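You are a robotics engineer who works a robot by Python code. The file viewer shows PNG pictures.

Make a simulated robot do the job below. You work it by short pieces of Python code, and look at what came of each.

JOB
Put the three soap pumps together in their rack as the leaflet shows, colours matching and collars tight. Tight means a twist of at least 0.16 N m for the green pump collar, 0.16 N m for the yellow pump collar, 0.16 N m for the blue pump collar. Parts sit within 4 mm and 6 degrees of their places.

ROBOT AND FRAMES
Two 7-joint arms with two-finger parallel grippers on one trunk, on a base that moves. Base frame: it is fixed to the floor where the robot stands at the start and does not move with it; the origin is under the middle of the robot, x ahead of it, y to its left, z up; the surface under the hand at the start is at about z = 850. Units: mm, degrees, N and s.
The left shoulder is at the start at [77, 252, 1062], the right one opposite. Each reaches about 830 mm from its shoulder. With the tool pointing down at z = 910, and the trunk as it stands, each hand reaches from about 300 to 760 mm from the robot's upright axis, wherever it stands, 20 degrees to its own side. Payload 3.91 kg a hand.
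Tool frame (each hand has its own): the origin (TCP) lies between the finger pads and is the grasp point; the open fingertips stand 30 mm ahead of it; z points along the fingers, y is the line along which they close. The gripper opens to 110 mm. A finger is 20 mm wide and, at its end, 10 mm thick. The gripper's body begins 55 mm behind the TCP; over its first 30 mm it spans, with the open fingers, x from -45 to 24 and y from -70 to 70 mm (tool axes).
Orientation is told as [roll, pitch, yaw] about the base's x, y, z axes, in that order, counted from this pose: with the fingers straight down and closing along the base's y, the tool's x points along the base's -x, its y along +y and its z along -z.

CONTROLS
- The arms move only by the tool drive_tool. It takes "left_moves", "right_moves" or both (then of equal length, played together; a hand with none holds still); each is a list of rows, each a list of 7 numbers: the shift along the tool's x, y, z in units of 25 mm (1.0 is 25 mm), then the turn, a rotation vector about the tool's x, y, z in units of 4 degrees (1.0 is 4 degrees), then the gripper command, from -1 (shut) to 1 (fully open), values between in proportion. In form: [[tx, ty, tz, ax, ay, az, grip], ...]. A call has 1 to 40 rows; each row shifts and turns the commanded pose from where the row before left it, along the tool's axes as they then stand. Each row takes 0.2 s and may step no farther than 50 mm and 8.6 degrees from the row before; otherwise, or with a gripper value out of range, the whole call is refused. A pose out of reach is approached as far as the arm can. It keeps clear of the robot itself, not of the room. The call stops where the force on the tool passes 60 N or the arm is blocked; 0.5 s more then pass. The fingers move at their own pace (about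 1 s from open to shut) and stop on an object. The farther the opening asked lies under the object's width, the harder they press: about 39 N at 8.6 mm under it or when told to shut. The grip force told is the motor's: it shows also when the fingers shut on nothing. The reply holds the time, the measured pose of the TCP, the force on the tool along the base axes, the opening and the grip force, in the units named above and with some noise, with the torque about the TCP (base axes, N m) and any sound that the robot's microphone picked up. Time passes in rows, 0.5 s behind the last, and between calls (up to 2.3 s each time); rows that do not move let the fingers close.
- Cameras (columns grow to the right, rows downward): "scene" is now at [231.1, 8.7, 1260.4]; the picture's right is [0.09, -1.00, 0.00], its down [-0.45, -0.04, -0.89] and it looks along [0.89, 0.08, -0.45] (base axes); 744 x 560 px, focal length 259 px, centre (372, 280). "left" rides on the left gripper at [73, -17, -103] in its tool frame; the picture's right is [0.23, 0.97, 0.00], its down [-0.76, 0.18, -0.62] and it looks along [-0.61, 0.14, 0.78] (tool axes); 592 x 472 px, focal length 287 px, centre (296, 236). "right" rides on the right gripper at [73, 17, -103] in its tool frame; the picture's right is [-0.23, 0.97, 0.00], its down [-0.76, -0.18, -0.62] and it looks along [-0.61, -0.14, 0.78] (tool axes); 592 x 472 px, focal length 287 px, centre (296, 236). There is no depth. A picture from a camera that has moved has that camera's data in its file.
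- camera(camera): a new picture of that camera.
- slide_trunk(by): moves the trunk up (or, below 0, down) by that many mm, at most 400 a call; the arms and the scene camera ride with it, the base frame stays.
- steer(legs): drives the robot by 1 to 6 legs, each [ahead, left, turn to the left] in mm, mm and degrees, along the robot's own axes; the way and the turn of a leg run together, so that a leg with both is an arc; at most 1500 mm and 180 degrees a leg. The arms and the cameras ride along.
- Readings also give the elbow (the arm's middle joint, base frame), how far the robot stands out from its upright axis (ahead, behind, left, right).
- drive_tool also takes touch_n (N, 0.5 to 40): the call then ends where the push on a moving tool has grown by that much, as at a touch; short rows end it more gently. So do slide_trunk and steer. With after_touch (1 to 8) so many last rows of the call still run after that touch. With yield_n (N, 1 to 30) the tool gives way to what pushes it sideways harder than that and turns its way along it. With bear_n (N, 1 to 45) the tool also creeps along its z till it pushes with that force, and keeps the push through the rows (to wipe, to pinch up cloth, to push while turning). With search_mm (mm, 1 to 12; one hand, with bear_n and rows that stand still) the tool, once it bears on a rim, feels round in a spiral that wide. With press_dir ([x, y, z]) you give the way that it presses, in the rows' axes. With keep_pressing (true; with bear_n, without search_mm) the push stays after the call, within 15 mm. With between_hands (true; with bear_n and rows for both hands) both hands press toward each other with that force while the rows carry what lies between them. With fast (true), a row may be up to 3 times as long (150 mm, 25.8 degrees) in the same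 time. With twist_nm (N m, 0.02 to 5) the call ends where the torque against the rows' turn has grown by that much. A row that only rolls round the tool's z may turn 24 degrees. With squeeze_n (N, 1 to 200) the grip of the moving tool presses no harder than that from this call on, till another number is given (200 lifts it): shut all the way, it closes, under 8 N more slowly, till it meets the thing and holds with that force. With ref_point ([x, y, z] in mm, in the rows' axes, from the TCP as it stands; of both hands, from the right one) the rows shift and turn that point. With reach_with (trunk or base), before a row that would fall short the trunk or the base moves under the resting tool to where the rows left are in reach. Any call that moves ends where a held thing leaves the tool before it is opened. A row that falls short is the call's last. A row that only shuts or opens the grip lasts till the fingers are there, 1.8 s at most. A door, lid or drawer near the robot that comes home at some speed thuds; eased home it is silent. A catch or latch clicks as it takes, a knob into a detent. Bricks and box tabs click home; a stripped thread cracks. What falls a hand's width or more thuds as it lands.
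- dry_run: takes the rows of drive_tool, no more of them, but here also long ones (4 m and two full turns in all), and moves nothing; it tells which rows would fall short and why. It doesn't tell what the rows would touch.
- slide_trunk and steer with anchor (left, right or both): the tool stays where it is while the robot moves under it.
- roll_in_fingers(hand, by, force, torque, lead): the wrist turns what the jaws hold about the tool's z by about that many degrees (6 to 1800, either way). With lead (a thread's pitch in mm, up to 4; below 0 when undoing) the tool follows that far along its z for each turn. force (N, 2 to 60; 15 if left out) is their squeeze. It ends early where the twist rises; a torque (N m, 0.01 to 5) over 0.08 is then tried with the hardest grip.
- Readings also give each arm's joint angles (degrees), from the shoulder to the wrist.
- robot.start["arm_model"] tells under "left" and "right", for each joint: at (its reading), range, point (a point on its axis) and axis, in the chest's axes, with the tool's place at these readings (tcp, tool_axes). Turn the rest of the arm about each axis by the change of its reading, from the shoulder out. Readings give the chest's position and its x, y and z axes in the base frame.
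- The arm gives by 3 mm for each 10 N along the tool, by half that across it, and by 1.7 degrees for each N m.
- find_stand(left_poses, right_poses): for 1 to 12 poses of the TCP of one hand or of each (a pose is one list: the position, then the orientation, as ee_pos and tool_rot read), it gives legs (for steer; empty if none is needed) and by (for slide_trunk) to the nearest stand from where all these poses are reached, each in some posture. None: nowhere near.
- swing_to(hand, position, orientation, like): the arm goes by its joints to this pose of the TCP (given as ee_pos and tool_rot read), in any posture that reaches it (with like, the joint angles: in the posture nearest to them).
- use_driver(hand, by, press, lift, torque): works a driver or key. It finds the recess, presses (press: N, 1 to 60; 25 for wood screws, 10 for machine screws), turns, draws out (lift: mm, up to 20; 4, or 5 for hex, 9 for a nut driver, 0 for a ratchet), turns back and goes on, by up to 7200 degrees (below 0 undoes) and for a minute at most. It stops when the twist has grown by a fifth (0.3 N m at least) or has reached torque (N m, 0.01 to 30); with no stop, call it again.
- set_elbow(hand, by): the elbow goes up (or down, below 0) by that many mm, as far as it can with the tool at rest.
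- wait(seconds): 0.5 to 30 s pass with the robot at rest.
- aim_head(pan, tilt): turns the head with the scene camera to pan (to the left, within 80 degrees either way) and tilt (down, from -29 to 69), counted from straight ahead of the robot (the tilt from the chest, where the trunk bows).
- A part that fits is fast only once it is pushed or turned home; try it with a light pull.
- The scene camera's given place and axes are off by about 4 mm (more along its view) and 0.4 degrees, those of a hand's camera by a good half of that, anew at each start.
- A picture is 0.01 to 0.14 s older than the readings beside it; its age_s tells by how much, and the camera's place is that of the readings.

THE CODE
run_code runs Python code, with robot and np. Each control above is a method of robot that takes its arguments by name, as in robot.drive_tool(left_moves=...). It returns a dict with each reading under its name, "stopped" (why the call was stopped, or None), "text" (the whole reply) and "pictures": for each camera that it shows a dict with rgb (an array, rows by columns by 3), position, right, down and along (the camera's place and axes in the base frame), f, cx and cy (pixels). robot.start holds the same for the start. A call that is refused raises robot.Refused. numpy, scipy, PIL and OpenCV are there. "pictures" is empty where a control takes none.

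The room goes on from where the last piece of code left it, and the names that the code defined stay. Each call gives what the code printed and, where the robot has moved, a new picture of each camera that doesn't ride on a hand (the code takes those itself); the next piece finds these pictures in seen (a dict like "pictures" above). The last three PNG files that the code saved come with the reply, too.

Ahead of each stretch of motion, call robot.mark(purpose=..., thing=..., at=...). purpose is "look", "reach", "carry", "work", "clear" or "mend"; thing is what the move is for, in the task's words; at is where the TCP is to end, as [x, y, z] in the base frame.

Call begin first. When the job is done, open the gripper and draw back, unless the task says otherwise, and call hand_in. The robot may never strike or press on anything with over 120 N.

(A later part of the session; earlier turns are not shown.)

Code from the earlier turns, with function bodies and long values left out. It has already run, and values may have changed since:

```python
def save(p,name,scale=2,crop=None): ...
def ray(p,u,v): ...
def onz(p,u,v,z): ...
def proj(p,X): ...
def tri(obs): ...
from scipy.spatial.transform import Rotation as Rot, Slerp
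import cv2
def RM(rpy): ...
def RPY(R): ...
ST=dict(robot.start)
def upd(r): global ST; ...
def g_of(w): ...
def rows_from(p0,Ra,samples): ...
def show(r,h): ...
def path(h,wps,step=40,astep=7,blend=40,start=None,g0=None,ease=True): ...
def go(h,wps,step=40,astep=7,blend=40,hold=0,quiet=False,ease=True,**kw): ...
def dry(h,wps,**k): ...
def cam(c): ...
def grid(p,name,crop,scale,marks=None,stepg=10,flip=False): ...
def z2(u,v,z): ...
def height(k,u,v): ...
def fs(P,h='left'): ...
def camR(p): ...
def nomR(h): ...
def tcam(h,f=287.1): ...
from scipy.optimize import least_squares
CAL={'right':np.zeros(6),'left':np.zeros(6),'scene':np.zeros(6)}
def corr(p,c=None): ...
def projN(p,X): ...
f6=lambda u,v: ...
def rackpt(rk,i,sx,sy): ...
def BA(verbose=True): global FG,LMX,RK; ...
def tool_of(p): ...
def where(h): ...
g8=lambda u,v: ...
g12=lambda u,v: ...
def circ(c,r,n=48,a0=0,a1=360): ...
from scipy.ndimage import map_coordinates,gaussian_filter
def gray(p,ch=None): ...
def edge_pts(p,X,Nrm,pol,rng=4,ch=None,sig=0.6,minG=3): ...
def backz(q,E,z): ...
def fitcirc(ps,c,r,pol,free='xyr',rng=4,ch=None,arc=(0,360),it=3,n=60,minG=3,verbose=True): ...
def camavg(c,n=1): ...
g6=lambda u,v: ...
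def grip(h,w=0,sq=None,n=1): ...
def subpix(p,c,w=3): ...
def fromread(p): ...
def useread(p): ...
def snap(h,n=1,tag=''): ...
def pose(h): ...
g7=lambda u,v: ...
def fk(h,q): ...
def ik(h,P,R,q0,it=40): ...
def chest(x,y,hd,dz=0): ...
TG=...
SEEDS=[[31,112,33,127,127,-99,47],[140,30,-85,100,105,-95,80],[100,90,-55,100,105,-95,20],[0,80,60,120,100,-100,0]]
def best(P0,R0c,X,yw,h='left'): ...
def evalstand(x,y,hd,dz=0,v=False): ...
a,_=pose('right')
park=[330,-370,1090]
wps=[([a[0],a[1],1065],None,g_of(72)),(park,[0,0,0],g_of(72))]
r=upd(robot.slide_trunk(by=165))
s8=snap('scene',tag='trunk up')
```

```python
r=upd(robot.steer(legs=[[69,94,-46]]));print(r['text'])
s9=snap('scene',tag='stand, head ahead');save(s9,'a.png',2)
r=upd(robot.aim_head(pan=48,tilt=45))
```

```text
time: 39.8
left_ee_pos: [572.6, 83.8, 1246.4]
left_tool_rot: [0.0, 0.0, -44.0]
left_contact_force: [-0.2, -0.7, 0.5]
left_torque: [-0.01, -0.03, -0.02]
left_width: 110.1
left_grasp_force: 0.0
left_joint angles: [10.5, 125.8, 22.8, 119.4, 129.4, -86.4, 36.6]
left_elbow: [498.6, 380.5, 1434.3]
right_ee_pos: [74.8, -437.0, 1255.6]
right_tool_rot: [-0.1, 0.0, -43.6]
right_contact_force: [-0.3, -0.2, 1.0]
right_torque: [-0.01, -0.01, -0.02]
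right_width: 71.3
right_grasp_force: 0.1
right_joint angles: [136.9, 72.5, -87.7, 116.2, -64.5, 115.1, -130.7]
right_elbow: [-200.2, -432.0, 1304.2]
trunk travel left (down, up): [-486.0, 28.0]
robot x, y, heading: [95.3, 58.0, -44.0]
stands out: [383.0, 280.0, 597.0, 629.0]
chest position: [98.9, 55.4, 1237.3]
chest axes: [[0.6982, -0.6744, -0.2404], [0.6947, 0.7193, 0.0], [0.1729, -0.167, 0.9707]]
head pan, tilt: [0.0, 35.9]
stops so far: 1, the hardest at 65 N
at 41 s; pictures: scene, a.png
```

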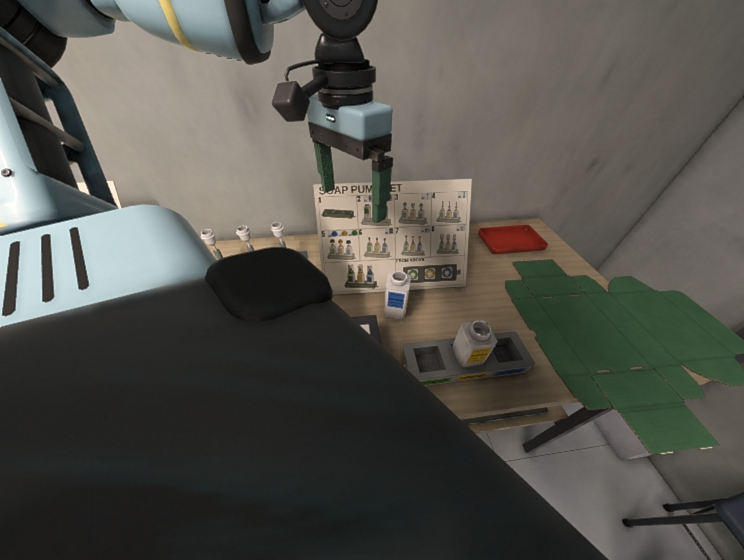

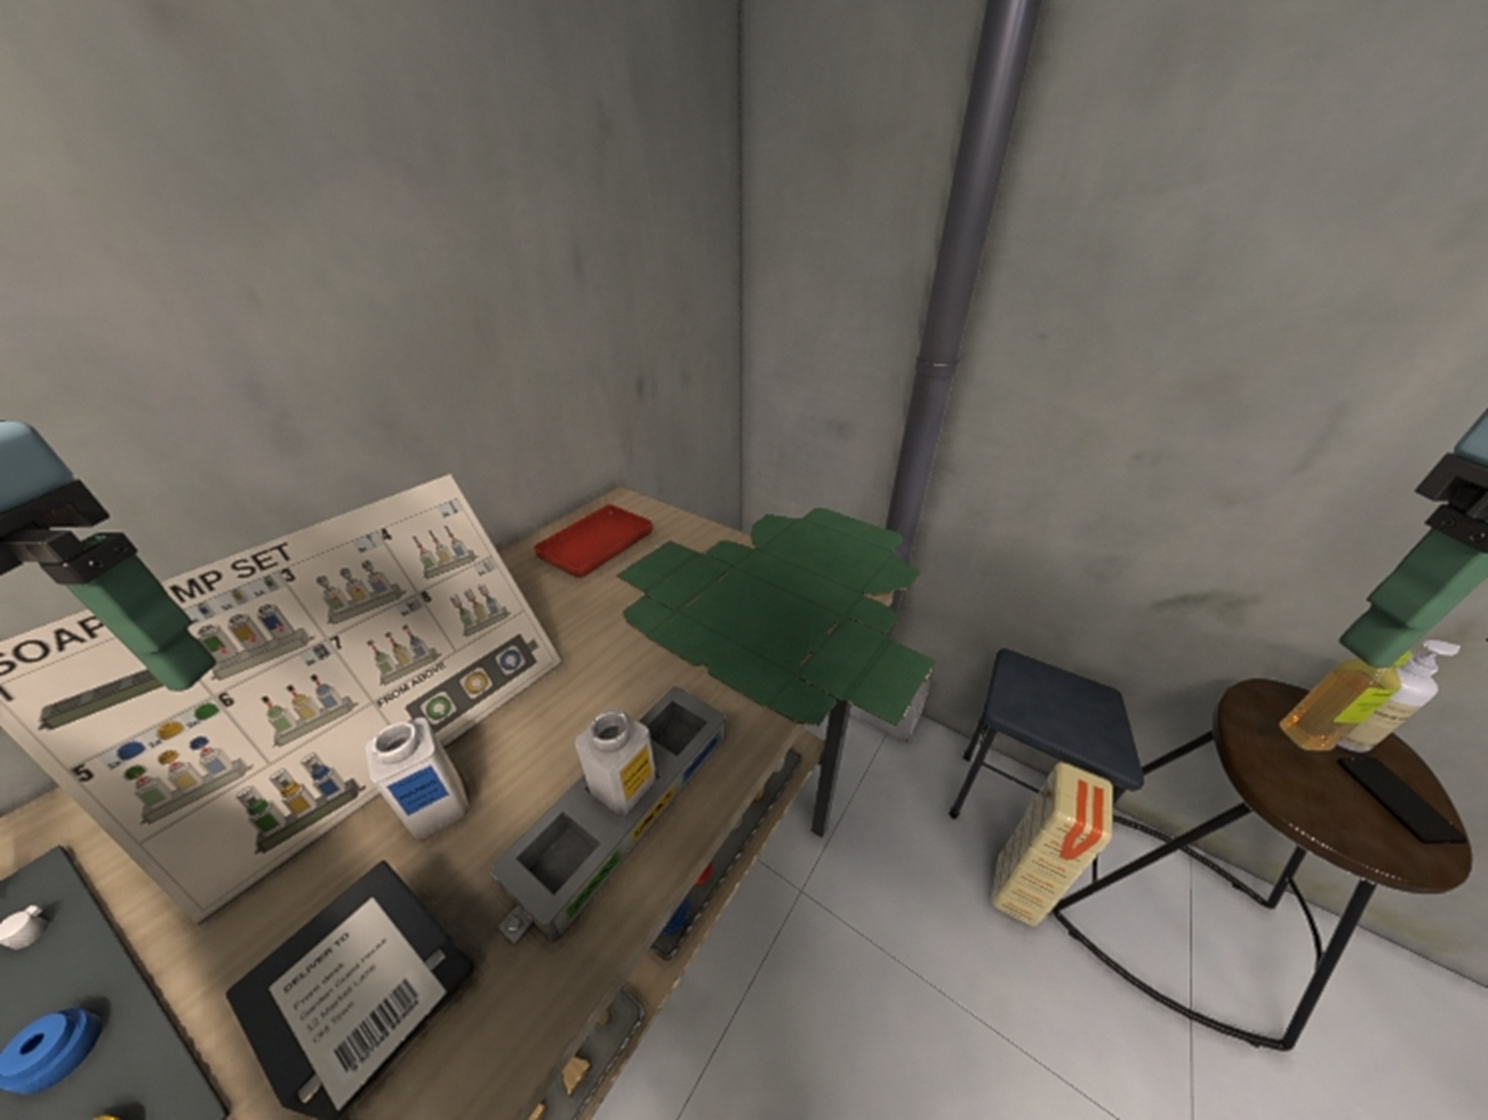

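```python
pL1=snap('left',tag='stand start');save(pL1,'a.png',2.5)
B=rackpt(RK,2,0,0)
dry('left',[([659.5,-8.6,1060],[0,0,-8.1]),([659.5,-8.6,962],None),([659.5,-8.6,1110],None),([B[0],B[1],1110],[0,0,10.8]),([B[0],B[1],967],None)])
```

```text
pic 12 stand start pic-reading [ 0.65  1.04 -2.16] [ 0.06 -0.09  0.05]
24 left hand would fall short: row 18, 19, 20, 22, 23 (row 18: joint 1, 2 at its end (1 is at the shoulder); short by 35.0 mm and 3.0 degrees; another posture of the arm reaches the last pose; with reach_with the robot looks for a place from which the rows are in reach)
at 41 s; pictures: scene, a.png
```

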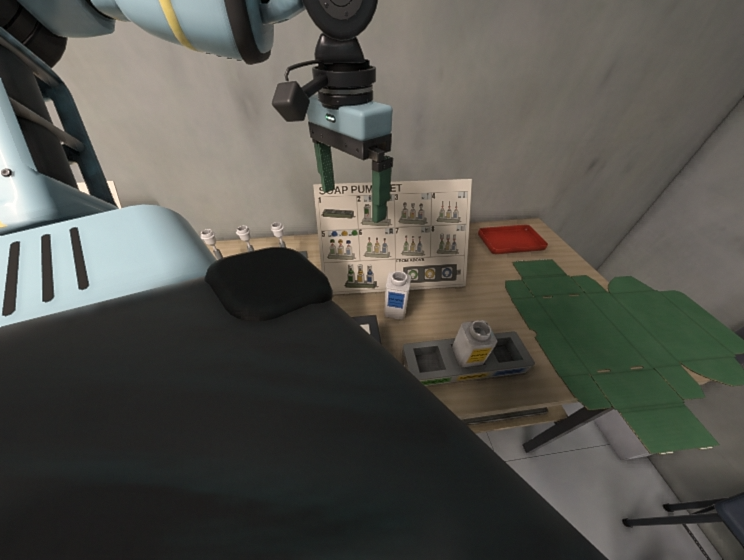

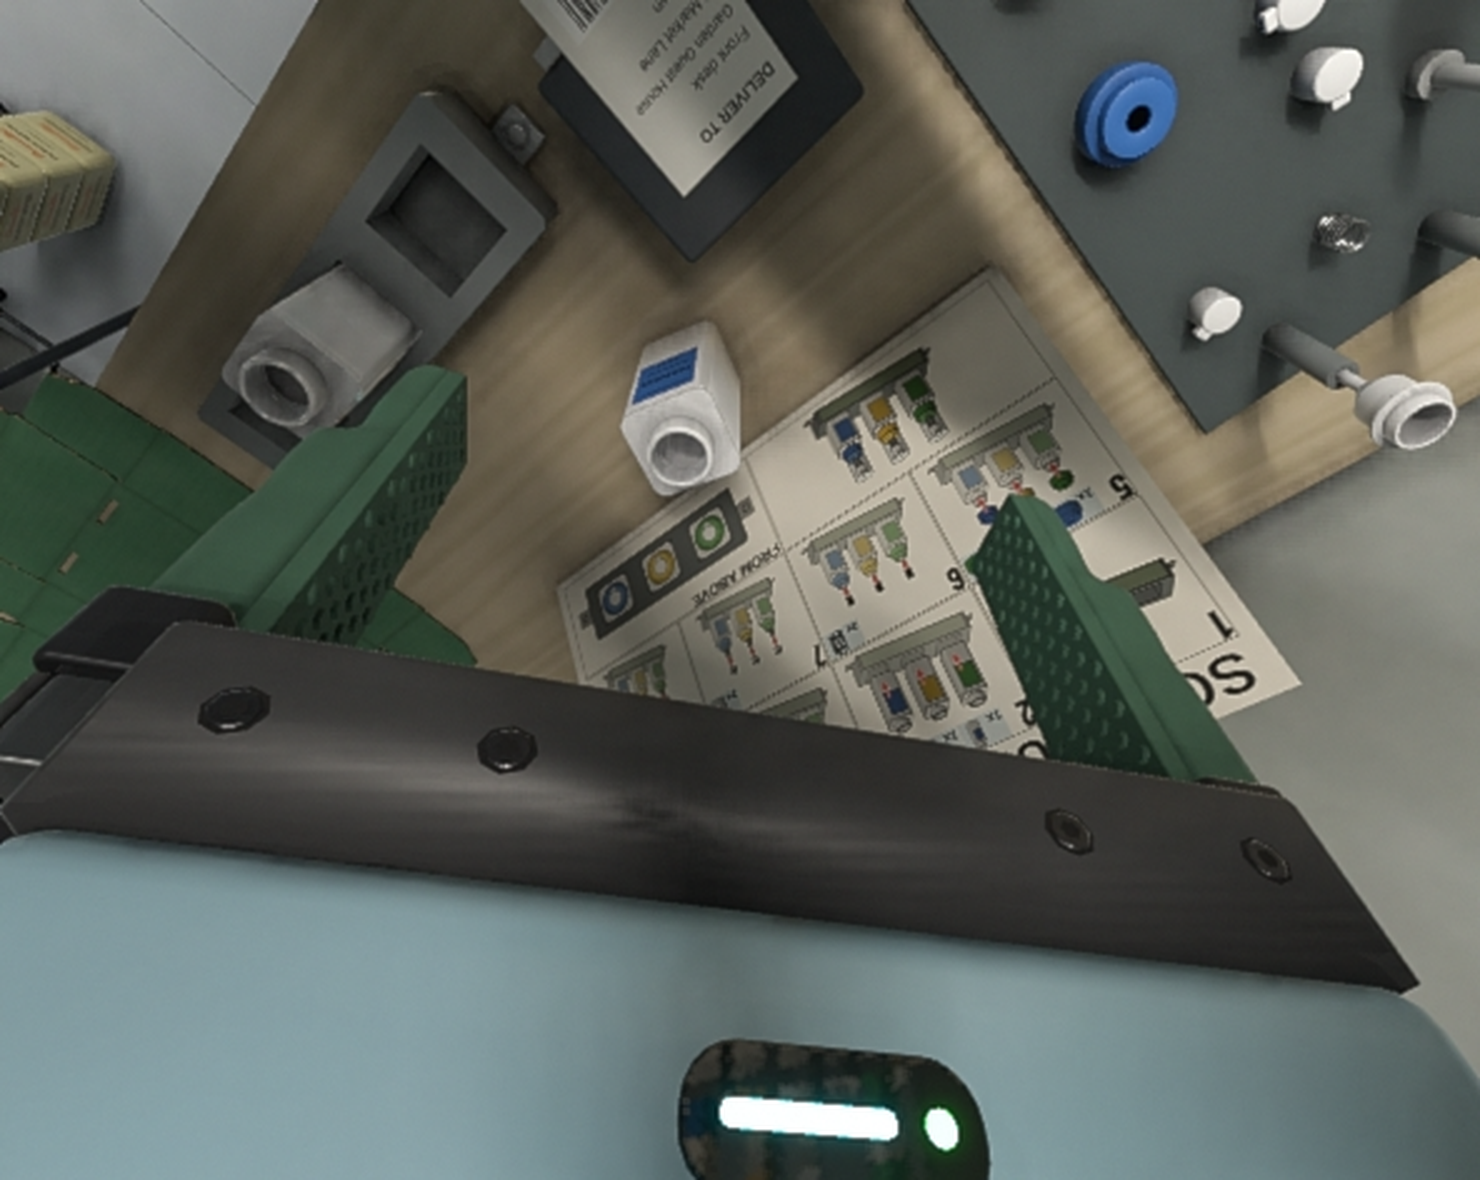

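```python
def chestnow(): return np.array(ST['chest position']),np.array(ST['chest axes']).T
def fkw(q,h='left'):
    P0,Rc=chestnow();t,R,pts,ax=fk(h,q);return P0+Rc@t,Rc@R,P0+pts@Rc.T
def ikw(X,rpy,q0,h='left'):
    P0,Rc=chestnow();return ik(h,Rc.T@(np.array(X)-P0),Rc.T@(RM(rpy) if np.ndim(rpy)==1 else rpy),q0)
q0=np.array(ST['left_joint angles'])
qB,e,m=ikw([655,-5,1100],[0,0,-8.1],[100,60,-95,110,85,-80,80]);print(qB,e,m)
for u in np.linspace(0,1,9):
    t,R,pts=fkw(q0+(qB-q0)*u);print(t,RPY(R),'elbow',pts[3])
d=robot.dry_run(left_moves=[[0,0,1,0,0,0,1]]);print(d.keys())
for X,yw in (((502,510,930),40),((554,271,880),0),((528,359,900),20),((506,440,900),30),((595,497,880),20),((800,548,1000),10)):
    q,e,m=ikw(X,[0,0,yw],[90,110,-100,110,90,-70,30]);print(X,q,round(e,1),round(m),fkw(q)[2][3])
```

```text
[118.01  61.91 -98.09 105.52  97.53 -92.46  79.21] 1.8748771142837145e-13 22.544561682417594
[ 573.11   84.34 1244.88] [  0.08  -0.18 -44.06] elbow [ 499.71  384.57 1434.54]
[ 609.45  129.74 1234.42] [ -5.49  -2.18 -29.77] elbow [ 492.68  432.18 1394.03]
[ 632.98  157.37 1207.01] [-11.58  -0.6  -19.01] elbow [ 495.08  460.32 1344.48]
[ 646.78  160.49 1170.89] [-16.21   3.2  -12.3 ] elbow [ 507.55  467.31 1294.68]
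[ 652.86  140.05 1135.85] [-18.37   7.33  -9.21] elbow [ 528.5   454.29 1253.32]
[ 652.88  103.37 1109.21] [-17.67  10.09  -8.52] elbow [ 554.34  425.06 1227.59]
[ 649.73   60.86 1094.13] [-14.06  10.25  -8.79] elbow [ 580.18  385.25 1221.97]
[ 648.38   22.36 1090.9 ] [-7.88  7.04 -8.84] elbow [ 600.67  341.44 1237.71]
[ 655.02   -5.01 1099.98] [ 0.   0.  -8.1] elbow [ 610.91  300.02 1272.86]
dict_keys(['stopped', 'text', 'every row is in reach', 'pictures'])
(502, 510, 930) [  53.64  135.5  -110.05  119.46  106.24  -25.65   50.52] 0.0 11 [ 358.59  507.34 1393.26]
(554, 271, 880) [  71.81  106.27 -101.16  132.18   65.37  -53.67   77.19] 0.0 12 [ 474.19  499.05 1262.02]
(528, 359, 900) [  69.07  122.58 -105.29  133.18   70.04  -45.01   80.24] 0.0 11 [ 399.3   527.31 1314.39]
(506, 440, 900) [  58.2   129.29 -109.    127.26   78.92  -29.27   73.07] 0.0 17 [ 379.88  517.61 1360.75]
(595, 497, 880) [  74.53  122.65 -112.2   103.89   97.55  -41.01   38.49] 0.0 24 [ 391.56  533.68 1299.17]
(800, 548, 1000) [ 87.96  99.29 -90.43  48.82 102.73 -79.61   2.37] 0.0 35 [ 503.15  478.79 1238.83]
at 41 s; pictures: scene
```

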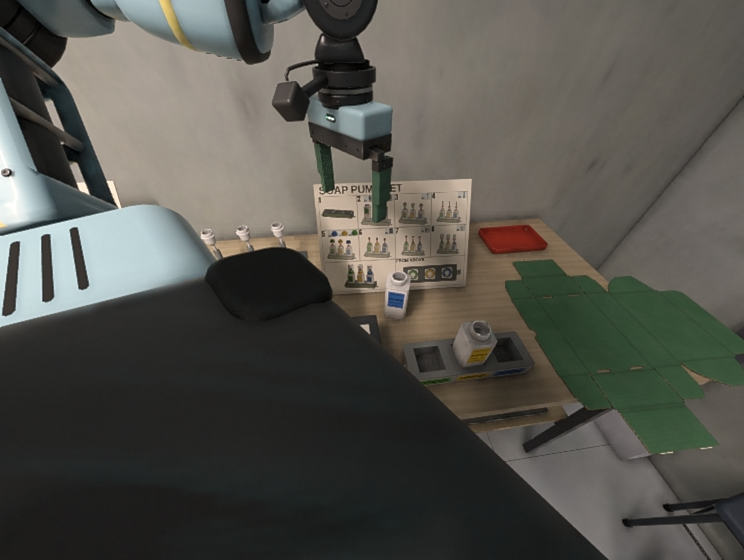

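```python
qB,e,m=ikw([659.5,-8.6,1070],[0,0,-8.1],qB)
robot.mark(purpose='reach',thing='blue bottle',at=[659.5,-8.6,962])
r=upd(robot.swing_to(hand='left',position=[659.5,-8.6,1070],orientation=[0,0,-8.1],like=[float(x) for x in qB]));show(r,'left')
r=upd(robot.wait(seconds=0.5));show(r,'left')
pL2=snap('left',tag='over blue bottle');save(pL2,'a.png',2.5)
```

```text
t 45.9 stopped None pos [658.6, -8.5, 1070.5] rot [0.0, -0.2, -7.9] F [0.2, 0.5, 0.5] T [0.01, -0.02, 0.05] w 110.1 gf 0.0 q [112.6, 61.9, -95.9, 105.3, 94.0, -90.4, 79.3]
t 46.4 stopped None pos [658.7, -8.7, 1070.6] rot [0.0, -0.2, -8.0] F [0.2, 0.1, 0.5] T [0.04, -0.01, -0.03] w 110.1 gf 0.1 q [112.6, 61.9, -95.9, 105.2, 94.1, -90.4, 79.2]
pic 13 over blue bottle pic-reading [ 0.63  0.36 -0.55] [-0.07  0.14  0.02]
at 46 s; pictures: scene, a.png
```

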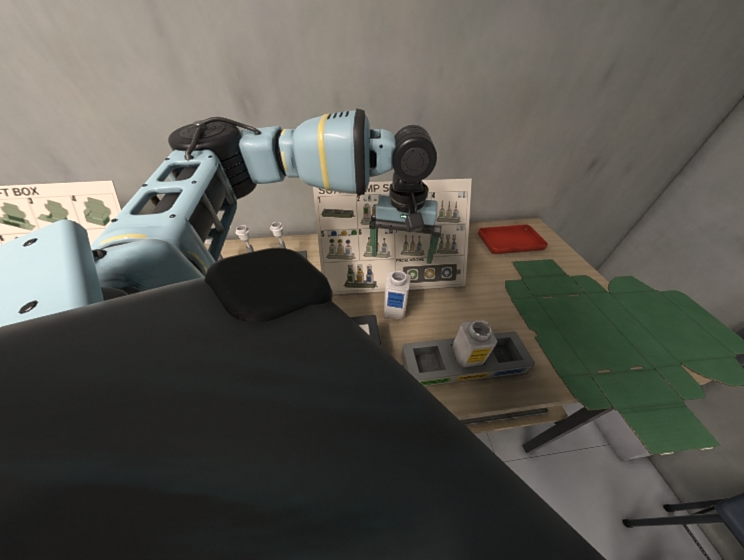

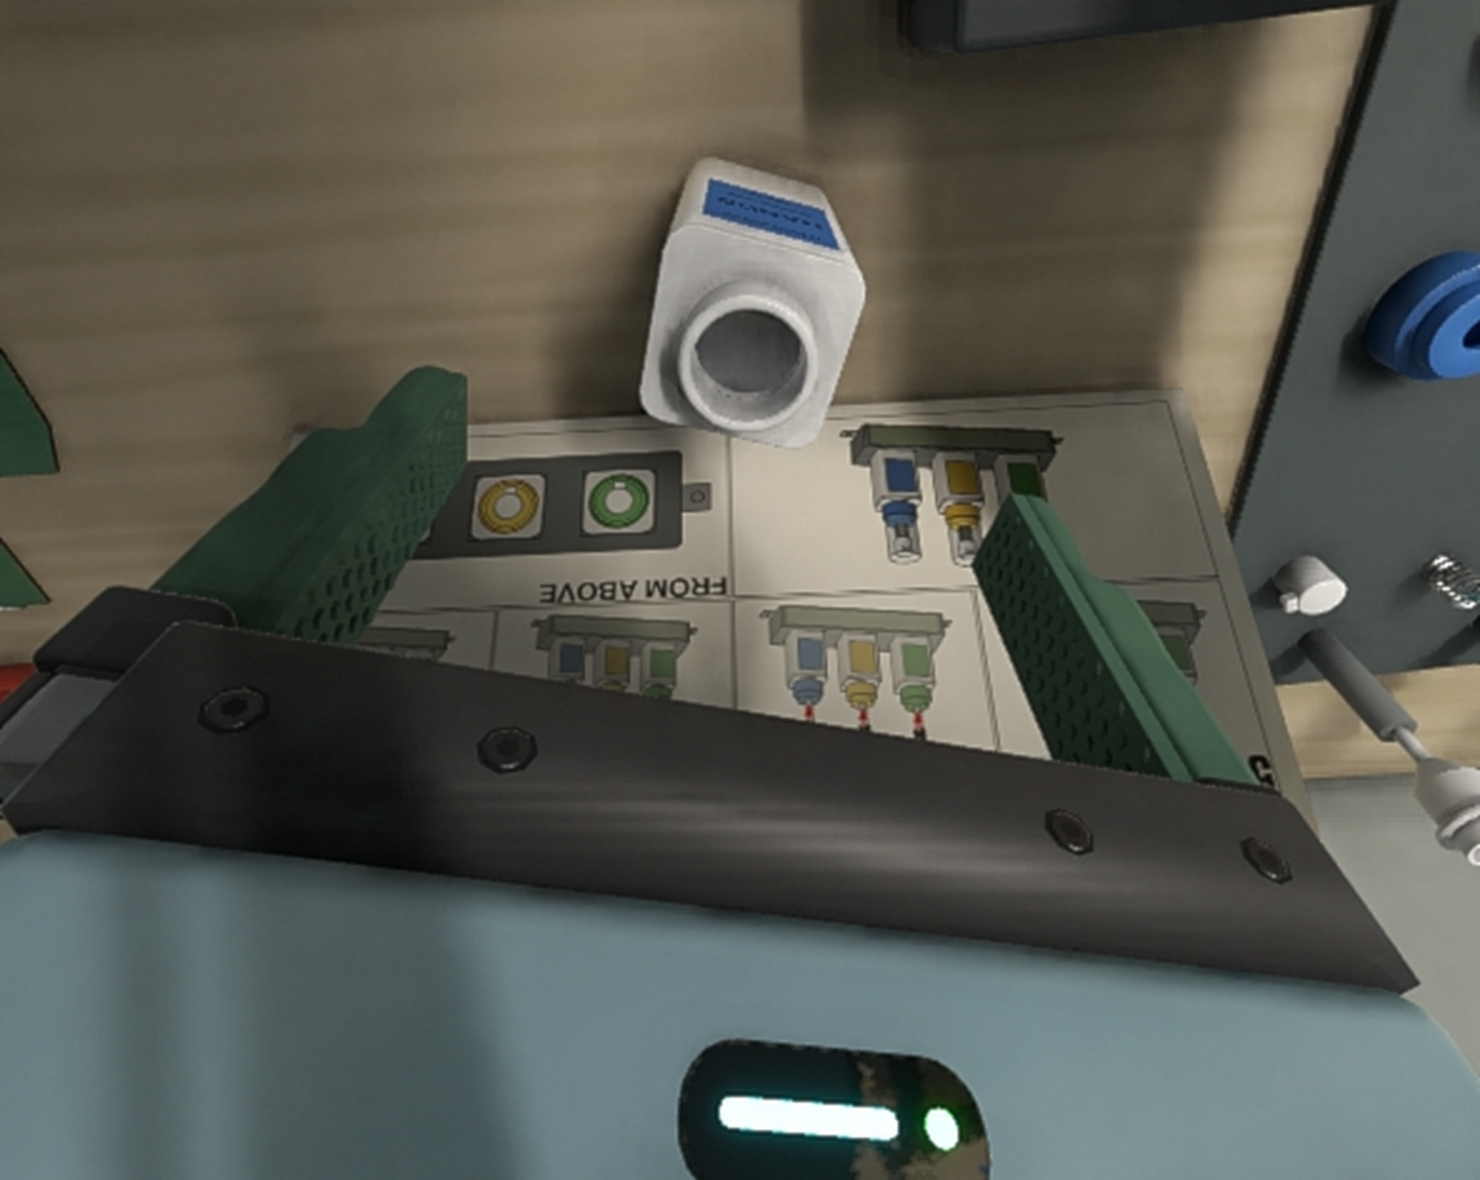

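```python
grid(pL2,'a.png',(150,50,440,250),6)
grid(pL1,'b.png',(80,30,310,210),7)
```

```text
at 46 s; pictures: a.png, b.png
```

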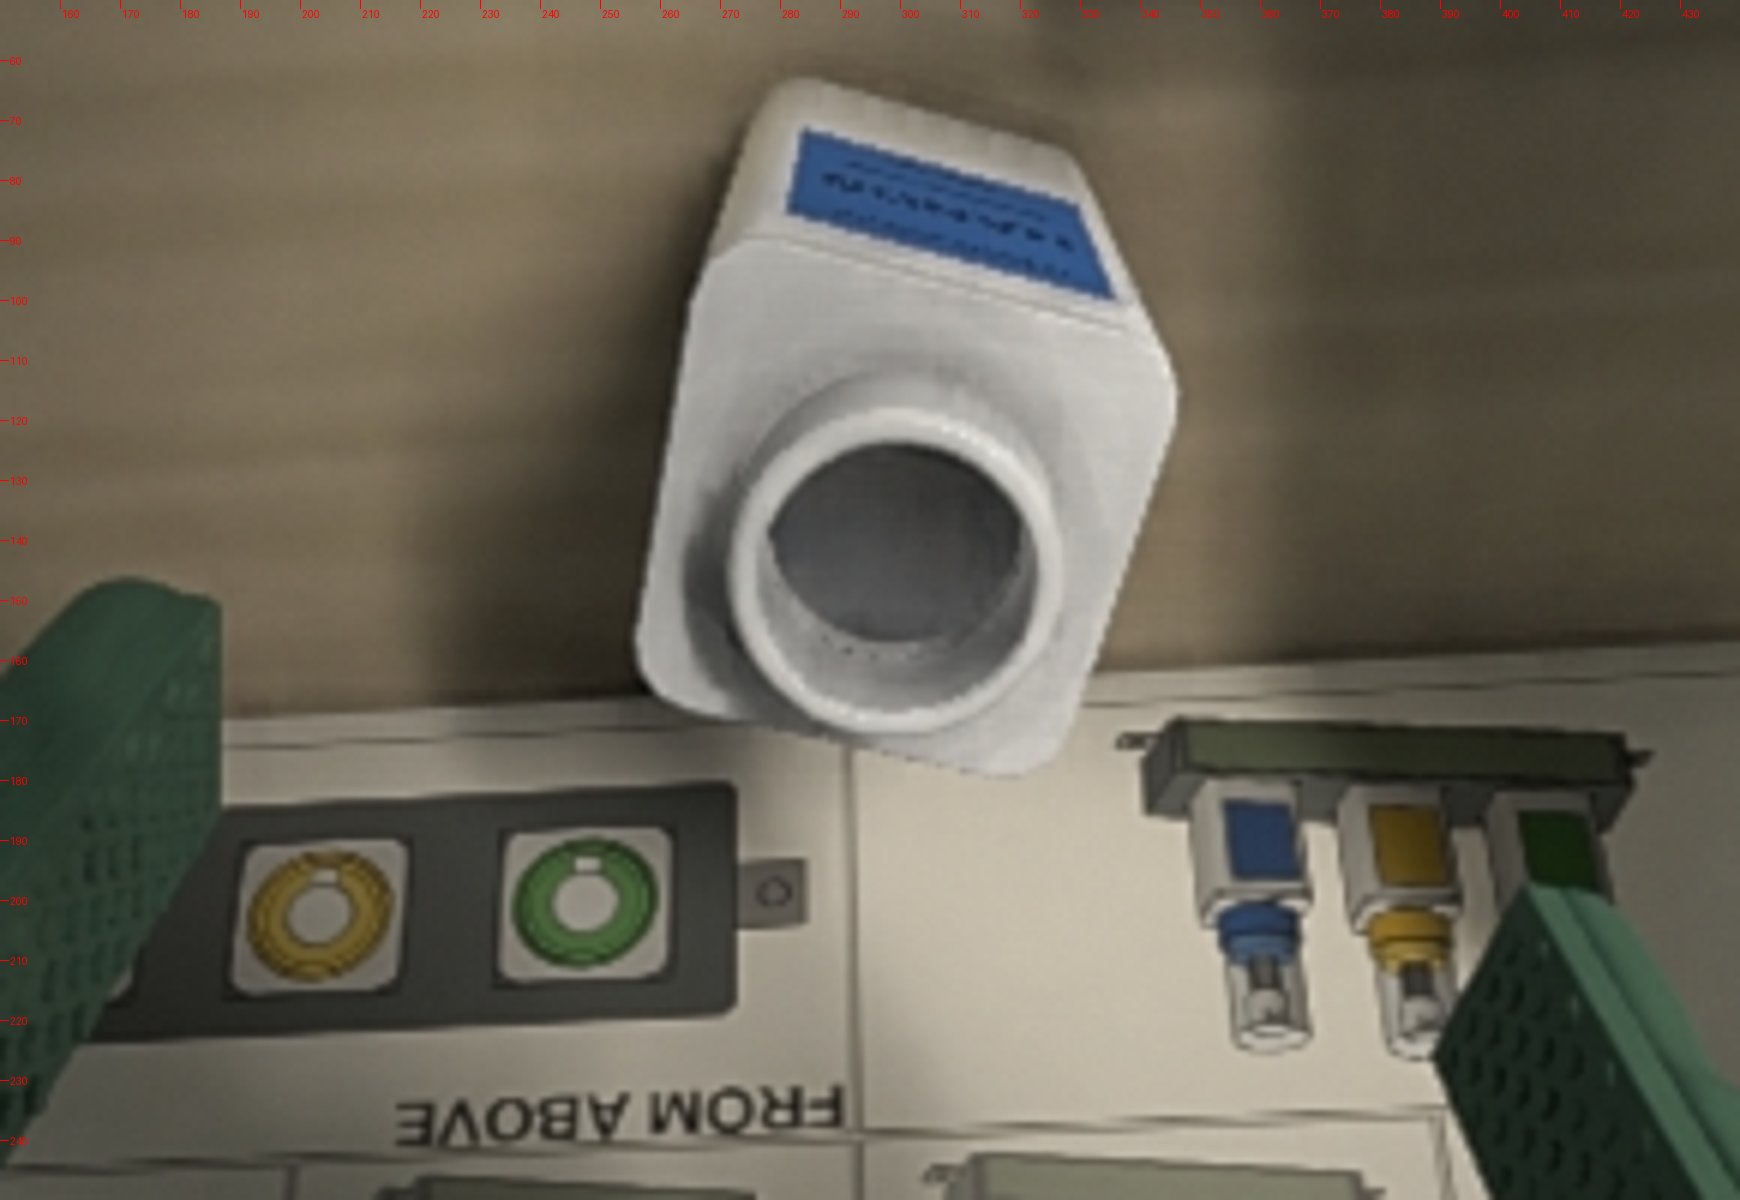

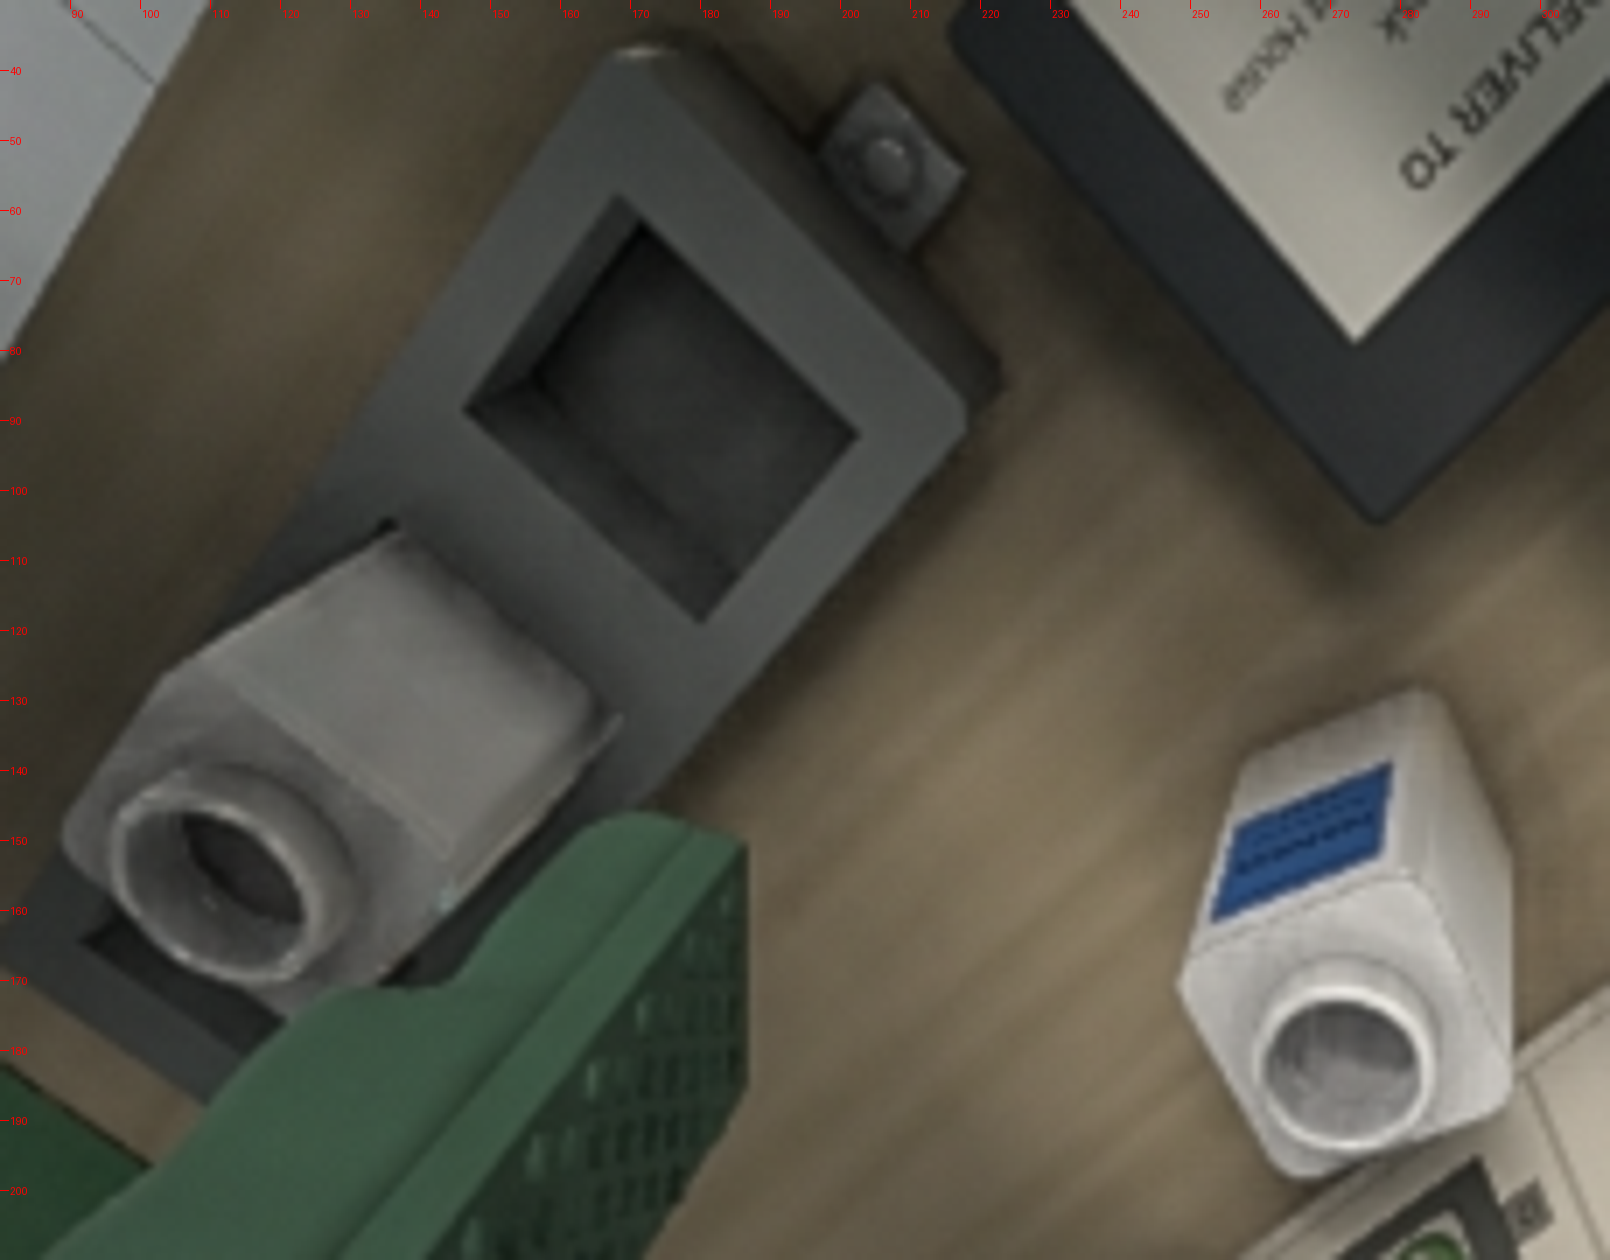

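```python
def planeH(pa,pb,n,X0):
    def K(p): return np.array([[p['f'],0,p['cx']-.5],[0,p['f'],p['cy']-.5],[0,0,1]])
    a,b=corr(pa),corr(pb);Ra,Rb=camR(a),camR(b);d=n@(X0-a['position'])
    return K(b)@Rb.T@(np.eye(3)+np.outer(a['position']-b['position'],n)/d)@Ra@np.linalg.inv(K(a))
def handmask(p):
    m=np.ones(p['rgb'].shape[:2],np.uint8)
    if p['h']=='scene': return m
    tc=corr(dict(tcam(p['h']),h=p['h']))
    for sy in(-1,1):
        w=p['w']/2
        P=np.array([[x,sy*(w+y),z] for x in(-13,14) for y,z in((-1,33),(13,33),(22,10),(26,-58),(-1,-58))])
        cv2.fillConvexPoly(m,cv2.convexHull(projN(tc,P).astype(np.int32)),0)
    poly=[[0,232],[592,315],[592,472],[0,472]] if p['h']=='left' else [[0,315],[592,228],[592,472],[0,472]]
    cv2.fillPoly(m,[np.array(poly)],0)
    return cv2.erode(m,np.ones((7,7),np.uint8))
def match_plane(pa,pb,quad,maxn=40,win=13):
    quad=np.array(quad,float);n=np.cross(quad[1]-quad[0],quad[-1]-quad[0]);n/=np.linalg.norm(n)
    H=planeH(pa,pb,n,quad[0]);sz=pa['rgb'].shape[1::-1]
    def nrm(g): 
        g=np.log(g+10);g=gaussian_filter(g,.7)-gaussian_filter(g,4);return np.clip(128+g*300,0,255).astype(np.uint8)
    A=nrm(gray(pa));Bw=nrm(cv2.warpPerspective(gray(pb).astype(np.float32),H,sz,flags=cv2.INTER_CUBIC|cv2.WARP_INVERSE_MAP).clip(0))
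    mb=cv2.warpPerspective(handmask(pb),H,sz,flags=cv2.INTER_NEAREST|cv2.WARP_INVERSE_MAP)
    m=np.zeros_like(mb);cv2.fillConvexPoly(m,projN(corr(pa),quad).astype(np.int32),1);m=cv2.erode(m*mb*handmask(pa),np.ones((win,win),np.uint8))
    c=cv2.goodFeaturesToTrack(A,maxn,.05,12,mask=m)
    if c is None: return []
    c2,st,err=cv2.calcOpticalFlowPyrLK(A,Bw,c,None,winSize=(win,win),maxLevel=2)
    out=[]
    for u,v,ok in zip(c[:,0],c2[:,0],st[:,0]):
        if not ok: continue
        a=cv2.getRectSubPix(A,(win,win),tuple(map(float,u))).astype(float);b=cv2.getRectSubPix(Bw,(win,win),tuple(map(float,v))).astype(float)
        if np.corrcoef(a.ravel(),b.ravel())[0,1]>.85:
            w=H@[v[0],v[1],1];out.append([(pa,tuple(u+.5)),(pb,tuple(w[:2]/w[2]+.5))])
    return out
LEAF=[[710,210,850],[769,-213,850],[904,-195,1118],[845,228,1118]]
h6=lambda u,v:(150+u/6,50+v/6);h7=lambda u,v:(80+u/7,30+v/7)
FINGL=[('left',110.1,1,-1,h6(220,603)),('left',110.1,-1,-1,h7(748,1087)),('left',110.1,1,1,h6(1531,884)),('left',110.1,-1,1,h6(1433,1055))]
RACKL=[(pL1,0,-1,1,h7(619,194)),(pL1,0,-1,-1,h7(462,409)),(pL1,0,1,-1,h7(701,625)),(pL1,0,1,1,h7(861,435)),(pL1,1,-1,1,h7(389,514)),(pL1,2,-1,-1,h7(79,941))]
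LML=[[(pL1,h7(1385,857)),(pL2,h6(1117,300))],[(pL1,h7(1210,924)),(pL2,h6(785,212))],[(pL1,h7(1394,761)),(pL2,h6(1079,204))],[(pL1,h7(1235,824)),(pL2,h6(803,126))]]
m=match_plane(pL1,pL2,LEAF);print(len(m));LML+=m
from scipy.sparse import lil_matrix
RKL=RK.copy()
def BAL(verbose=True,pose_sd=(.25,.04)):
    global RKL,FGL,LXL,PD
    pics=[]
    for o in [o[0] for o in RACKL]+[q for l in LML for q,c in l]:
        if not any(o is z for z in pics): pics.append(o)
    idx={id(q):i for i,q in enumerate(pics)};N=len(pics)
    X0=np.array([tri([(corr(q),*c) for q,c in l])[0] for l in LML])
    li=np.array([k for k,l in enumerate(LML) for _ in l]);pi=np.array([idx[id(q)] for l in LML for q,c in l]);uv=np.array([c for l in LML for q,c in l])
    rpi=np.array([idx[id(o[0])] for o in RACKL]);ruv=np.array([o[4] for o in RACKL])
    P0=np.array([q['position'] for q in pics]);Rs=np.array([camR(q) for q in pics])
    x0=np.r_[CAL['left'],RKL,FG,np.zeros(6*N),X0.ravel()]
    def res(x,parts=False):
        cal=x[:6];rk=x[6:12];fg=x[12:15];pd=x[15:15+6*N].reshape(N,6);X=x[15+6*N:].reshape(-1,3)
        P=P0+Rs@cal[:3]+pd[:,:3];R=Rot.from_rotvec(pd[:,3:],degrees=True).as_matrix()@Rs@Rot.from_rotvec(cal[3:],degrees=True).as_matrix()
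        def pj(i,X): d=np.einsum('nij,ni->nj',R[i],X-P[i]);return d[:,:2]/d[:,2:]*287.1+[296,236]
        a=pj(rpi,np.array([rackpt(rk,*o[1:4]) for o in RACKL]))-ruv;b=pj(pi,X[li])-uv
        tc=corr(dict(tcam('left'),h='left'),cal)
        f=projN(tc,np.array([[sx*fg[0],sy*(w/2+fg[1]),fg[2]] for h,w,sx,sy,c in FINGL]))-[o[4] for o in FINGL]
        if parts: return a,b,f
        return np.r_[a.ravel()/.3,b.ravel()/.3,f.ravel()/.5,cal[:3]/2.5,cal[3:]/.25,(fg[1]-.3)/.4,(fg[2]-30)/.6,(rk[3]-888.6)/1.5,(rk[4]-57.7)/.3,(rk[5]-87.9)/.3,(rk[:2]-RK[:2])/2,pd[:,:3].ravel()/pose_sd[0],pd[:,3:].ravel()/pose_sd[1]]
    o=least_squares(res,x0,loss='soft_l1',max_nfev=15,x_scale='jac');x=o.x
    sd=np.sqrt(np.diag(np.linalg.inv(o.jac.T@o.jac)))
    CAL['left']=x[:6];RKL=x[6:12];FGL=x[12:15];PD=x[15:15+6*N].reshape(N,6);LXL=x[15+6*N:].reshape(-1,3)
    if verbose:
        print('cal',x[:6],'sd',sd[:6],'\nrack',RKL,sd[6:12],'fing',FGL)
        print('mad',[np.median(np.abs(v)).round(2) for v in res(x,True)]);print([q['tag'] for q in pics]);print(PD)
    return res(x,True)
rr=BAL();print(LXL[:4]);print(rr[2])
fitcirc(pL2,[659.5,-8.6,982],15.6,+1);fitcirc(pL1,[659.5,-8.6,982],15.6,+1);fitcirc([pL1,pL2],[659.5,-8.6,982],15.6,+1,free='xyzr');
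```

```text
17
cal [-0.93 -1.1   2.52  0.1   0.11 -0.1 ] sd [0.43 0.53 1.05 0.13 0.13 0.12] 
rack [ 516.21 -164.97   10.97  888.33   57.68   87.9 ] [0.85 0.95 0.17 1.32 0.23 0.26] fing [ 9.49  0.45 29.84]
mad [np.float64(0.07), np.float64(0.02), np.float64(0.14)]
['stand start', 'over blue bottle']
[[ 0.01  0.   -0.    0.01 -0.01 -0.  ]
 [ 0.01 -0.01  0.01 -0.01  0.    0.  ]]
[[633.25  16.49 953.89]
 [627.61 -22.76 953.05]
 [632.87  16.7  902.17]
 [627.02 -22.52 900.8 ]]
[[ 0.09 -0.18]
 [-0.05  0.23]
 [-0.49  0.01]
 [ 0.41 -0.1 ]]
circle [658.47  -7.01 982.    15.68] n [58] mad 0.056
circle [658.25  -7.74 982.    15.58] n [60] mad 0.117
circle [657.69  -7.1  983.72  15.51] n [60, 59] mad 0.118
at 46 s; pictures: none, as the robot has not moved
```

```python
r=go('left',[([658.2,-7.2,1022],[0,0,-8.3],g_of(78))],step=25,hold=2)
pL3=snap('left',tag='hover blue bottle')
f,E=fitcirc(pL3,[658.2,-7.2,982.5],15.6,+1)
if len(E[0])>40 and np.hypot(f[0]-658.2,f[1]+7.2)<2.5 and abs(f[3]-15.6)<.5:
    r=go('left',[([f[0],f[1],1012],[0,0,-8.3]),([f[0],f[1],962.5],None)],step=10,blend=1,ease=False,touch_n=5)
    if not r['stopped']: r=grip('left',0,sq=20)
pL4=snap('left',tag='blue held');grid(pL4,'a.png',(190,70,400,290),7)
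```

```text
t 47.7 stopped None pos [659.7, -8.2, 1021.5] rot [-0.1, 0.2, -8.4] F [-0.9, 0.2, 0.3] T [-0.01, -0.01, -0.03] w 78.5 gf 0.1 q [107.1, 62.0, -97.3, 105.4, 90.3, -85.1, 79.0]
pic 14 hover blue bottle pic-reading [-0.74  0.54 -2.08] [0.05 0.09 0.08]
circle [660.22  -7.39 982.5   15.64] n [59] mad 0.08
t 50.4 stopped None pos [658.4, -6.0, 963.9] rot [0.0, 0.2, -8.4] F [-0.3, 0.6, -0.4] T [0.02, -0.02, 0.02] w 78.5 gf 0.1 q [101.9, 61.0, -100.7, 103.5, 86.2, -78.0, 78.7]
t 51.8 stopped None pos [658.5, -6.0, 963.9] rot [0.0, 0.2, -8.4] F [0.0, 0.1, -0.2] T [0.02, 0.01, 0.0] w 55.7 gf 19.2 q [101.9, 61.0, -100.7, 103.5, 86.2, -78.0, 78.7]
pic 15 blue held pic-reading [ 2.47 -1.71 -1.29] [0.   0.03 0.21]
at 52 s; pictures: scene, a.png
```

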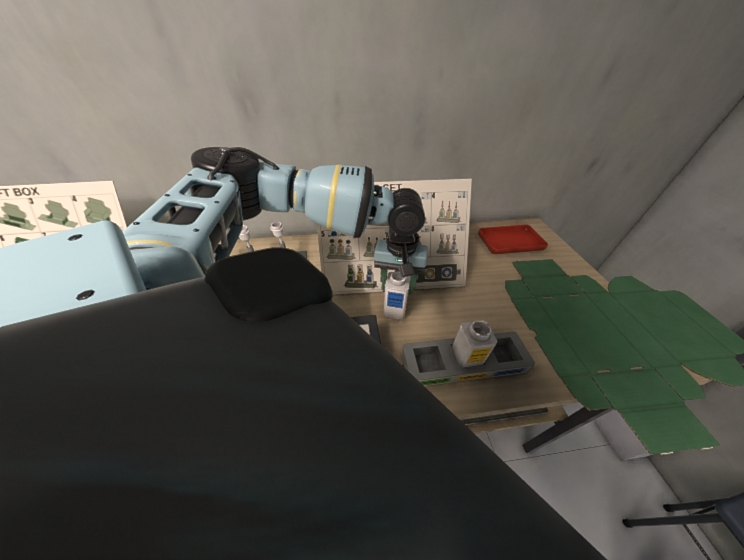

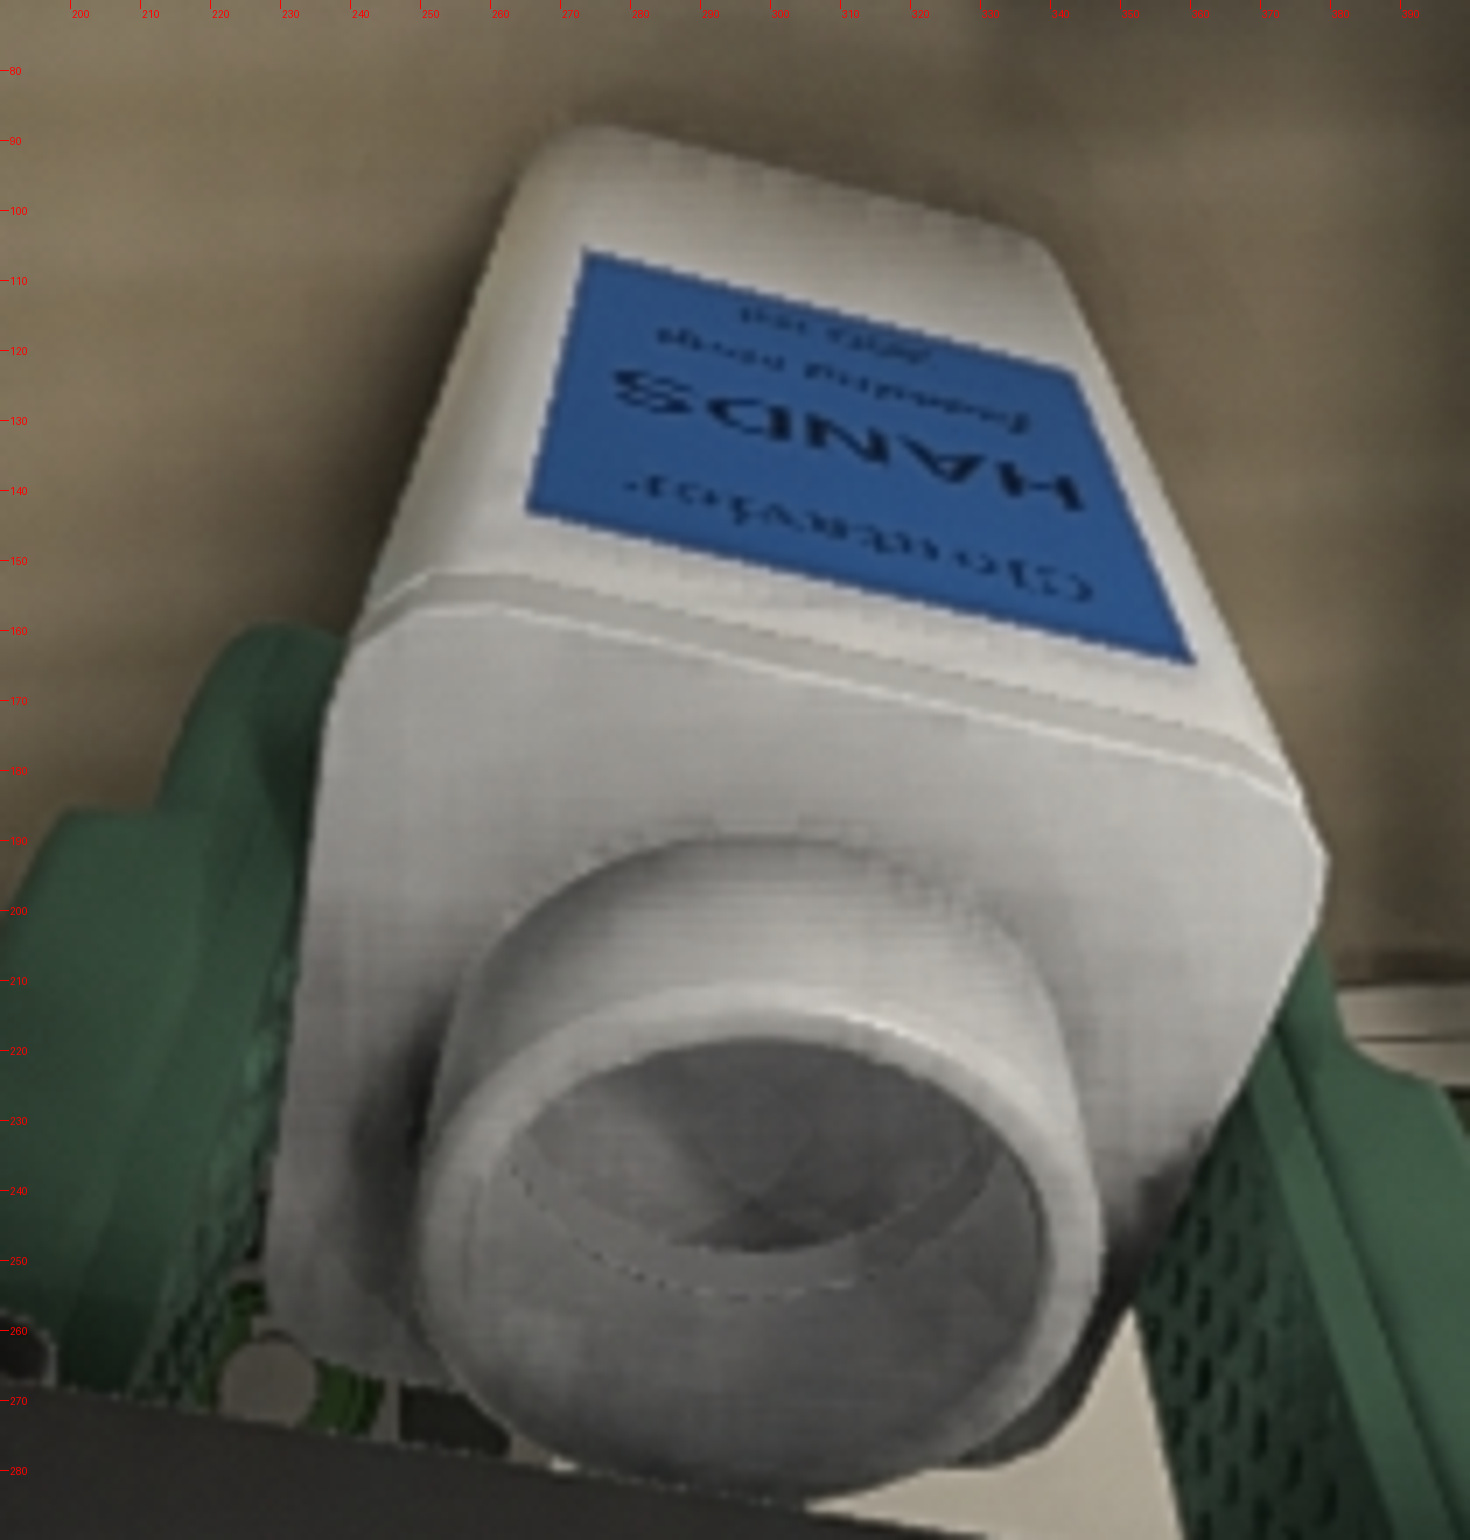

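```python
X=LXL[4:];cen=X.mean(0);nrm=np.linalg.svd(X-cen)[2][2];print('plane res',((X-cen)@nrm).round(1))
LEAF=[np.array(v)-((np.array(v)-cen)@nrm)*nrm for v in LEAF];print(np.array(LEAF))
def onplane(p,uv):
    o,d=ray(corr(p),*uv);return o+d*((cen-o)@nrm)/(d@nrm)
def relpose(pa,pb,rot=False):
    m=match_plane(pa,pb,LEAF,60);X=np.array([onplane(*l[0]) for l in m]);uv=np.array([l[1][1] for l in m]);q=corr(pb)
    def res(x):
        z=dict(q);z['position']=q['position']+x[:3]
        if rot:
            Rr=Rot.from_rotvec(x[3:],degrees=True).as_matrix()
            for k in('right','down','along'): z[k]=Rr@q[k]
        return (projN(z,X)-uv).ravel()
    o=least_squares(res,np.zeros(6 if rot else 3),loss='soft_l1',f_scale=.3);print(len(m),'true-reading',o.x,'mad',np.median(abs(o.fun)).round(2));return o.x,m
for a_,b_ in ((pL2,pL3),(pL2,pL4),(pL3,pL4)):
    try: relpose(a_,b_);relpose(a_,b_,True)
    except Exception as e: print(e)
```

```text
plane res [-0.1  0.  -0.  -0.5  0.9 -0.2 -0.3 -0.3 -0.6  0.1  0.   0.7  0.3 -0.   0.2  0.1 -0.2]
[[ 698.51  208.31  856.69]
 [ 759.78 -214.35  855.37]
 [ 908.31 -194.37 1115.49]
 [ 847.05  228.3  1116.81]]
12 true-reading [-2.6   0.42  1.26] mad 0.24
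12 true-reading [ 38.12 -14.02  19.1    2.66   8.84   0.93] mad 0.58
4 true-reading [  0.96 -17.5   36.55] mad 0.97
4 true-reading [ -43.55  -21.54 -128.35   23.13  -19.16   -5.83] mad 0.12
3 true-reading [  2.92 -10.32  19.82] mad 0.11
3 true-reading [-43.15 -18.4  -83.98  14.69 -13.75  -5.45] mad 0.0
at 52 s; pictures: none, as the robot has not moved
```

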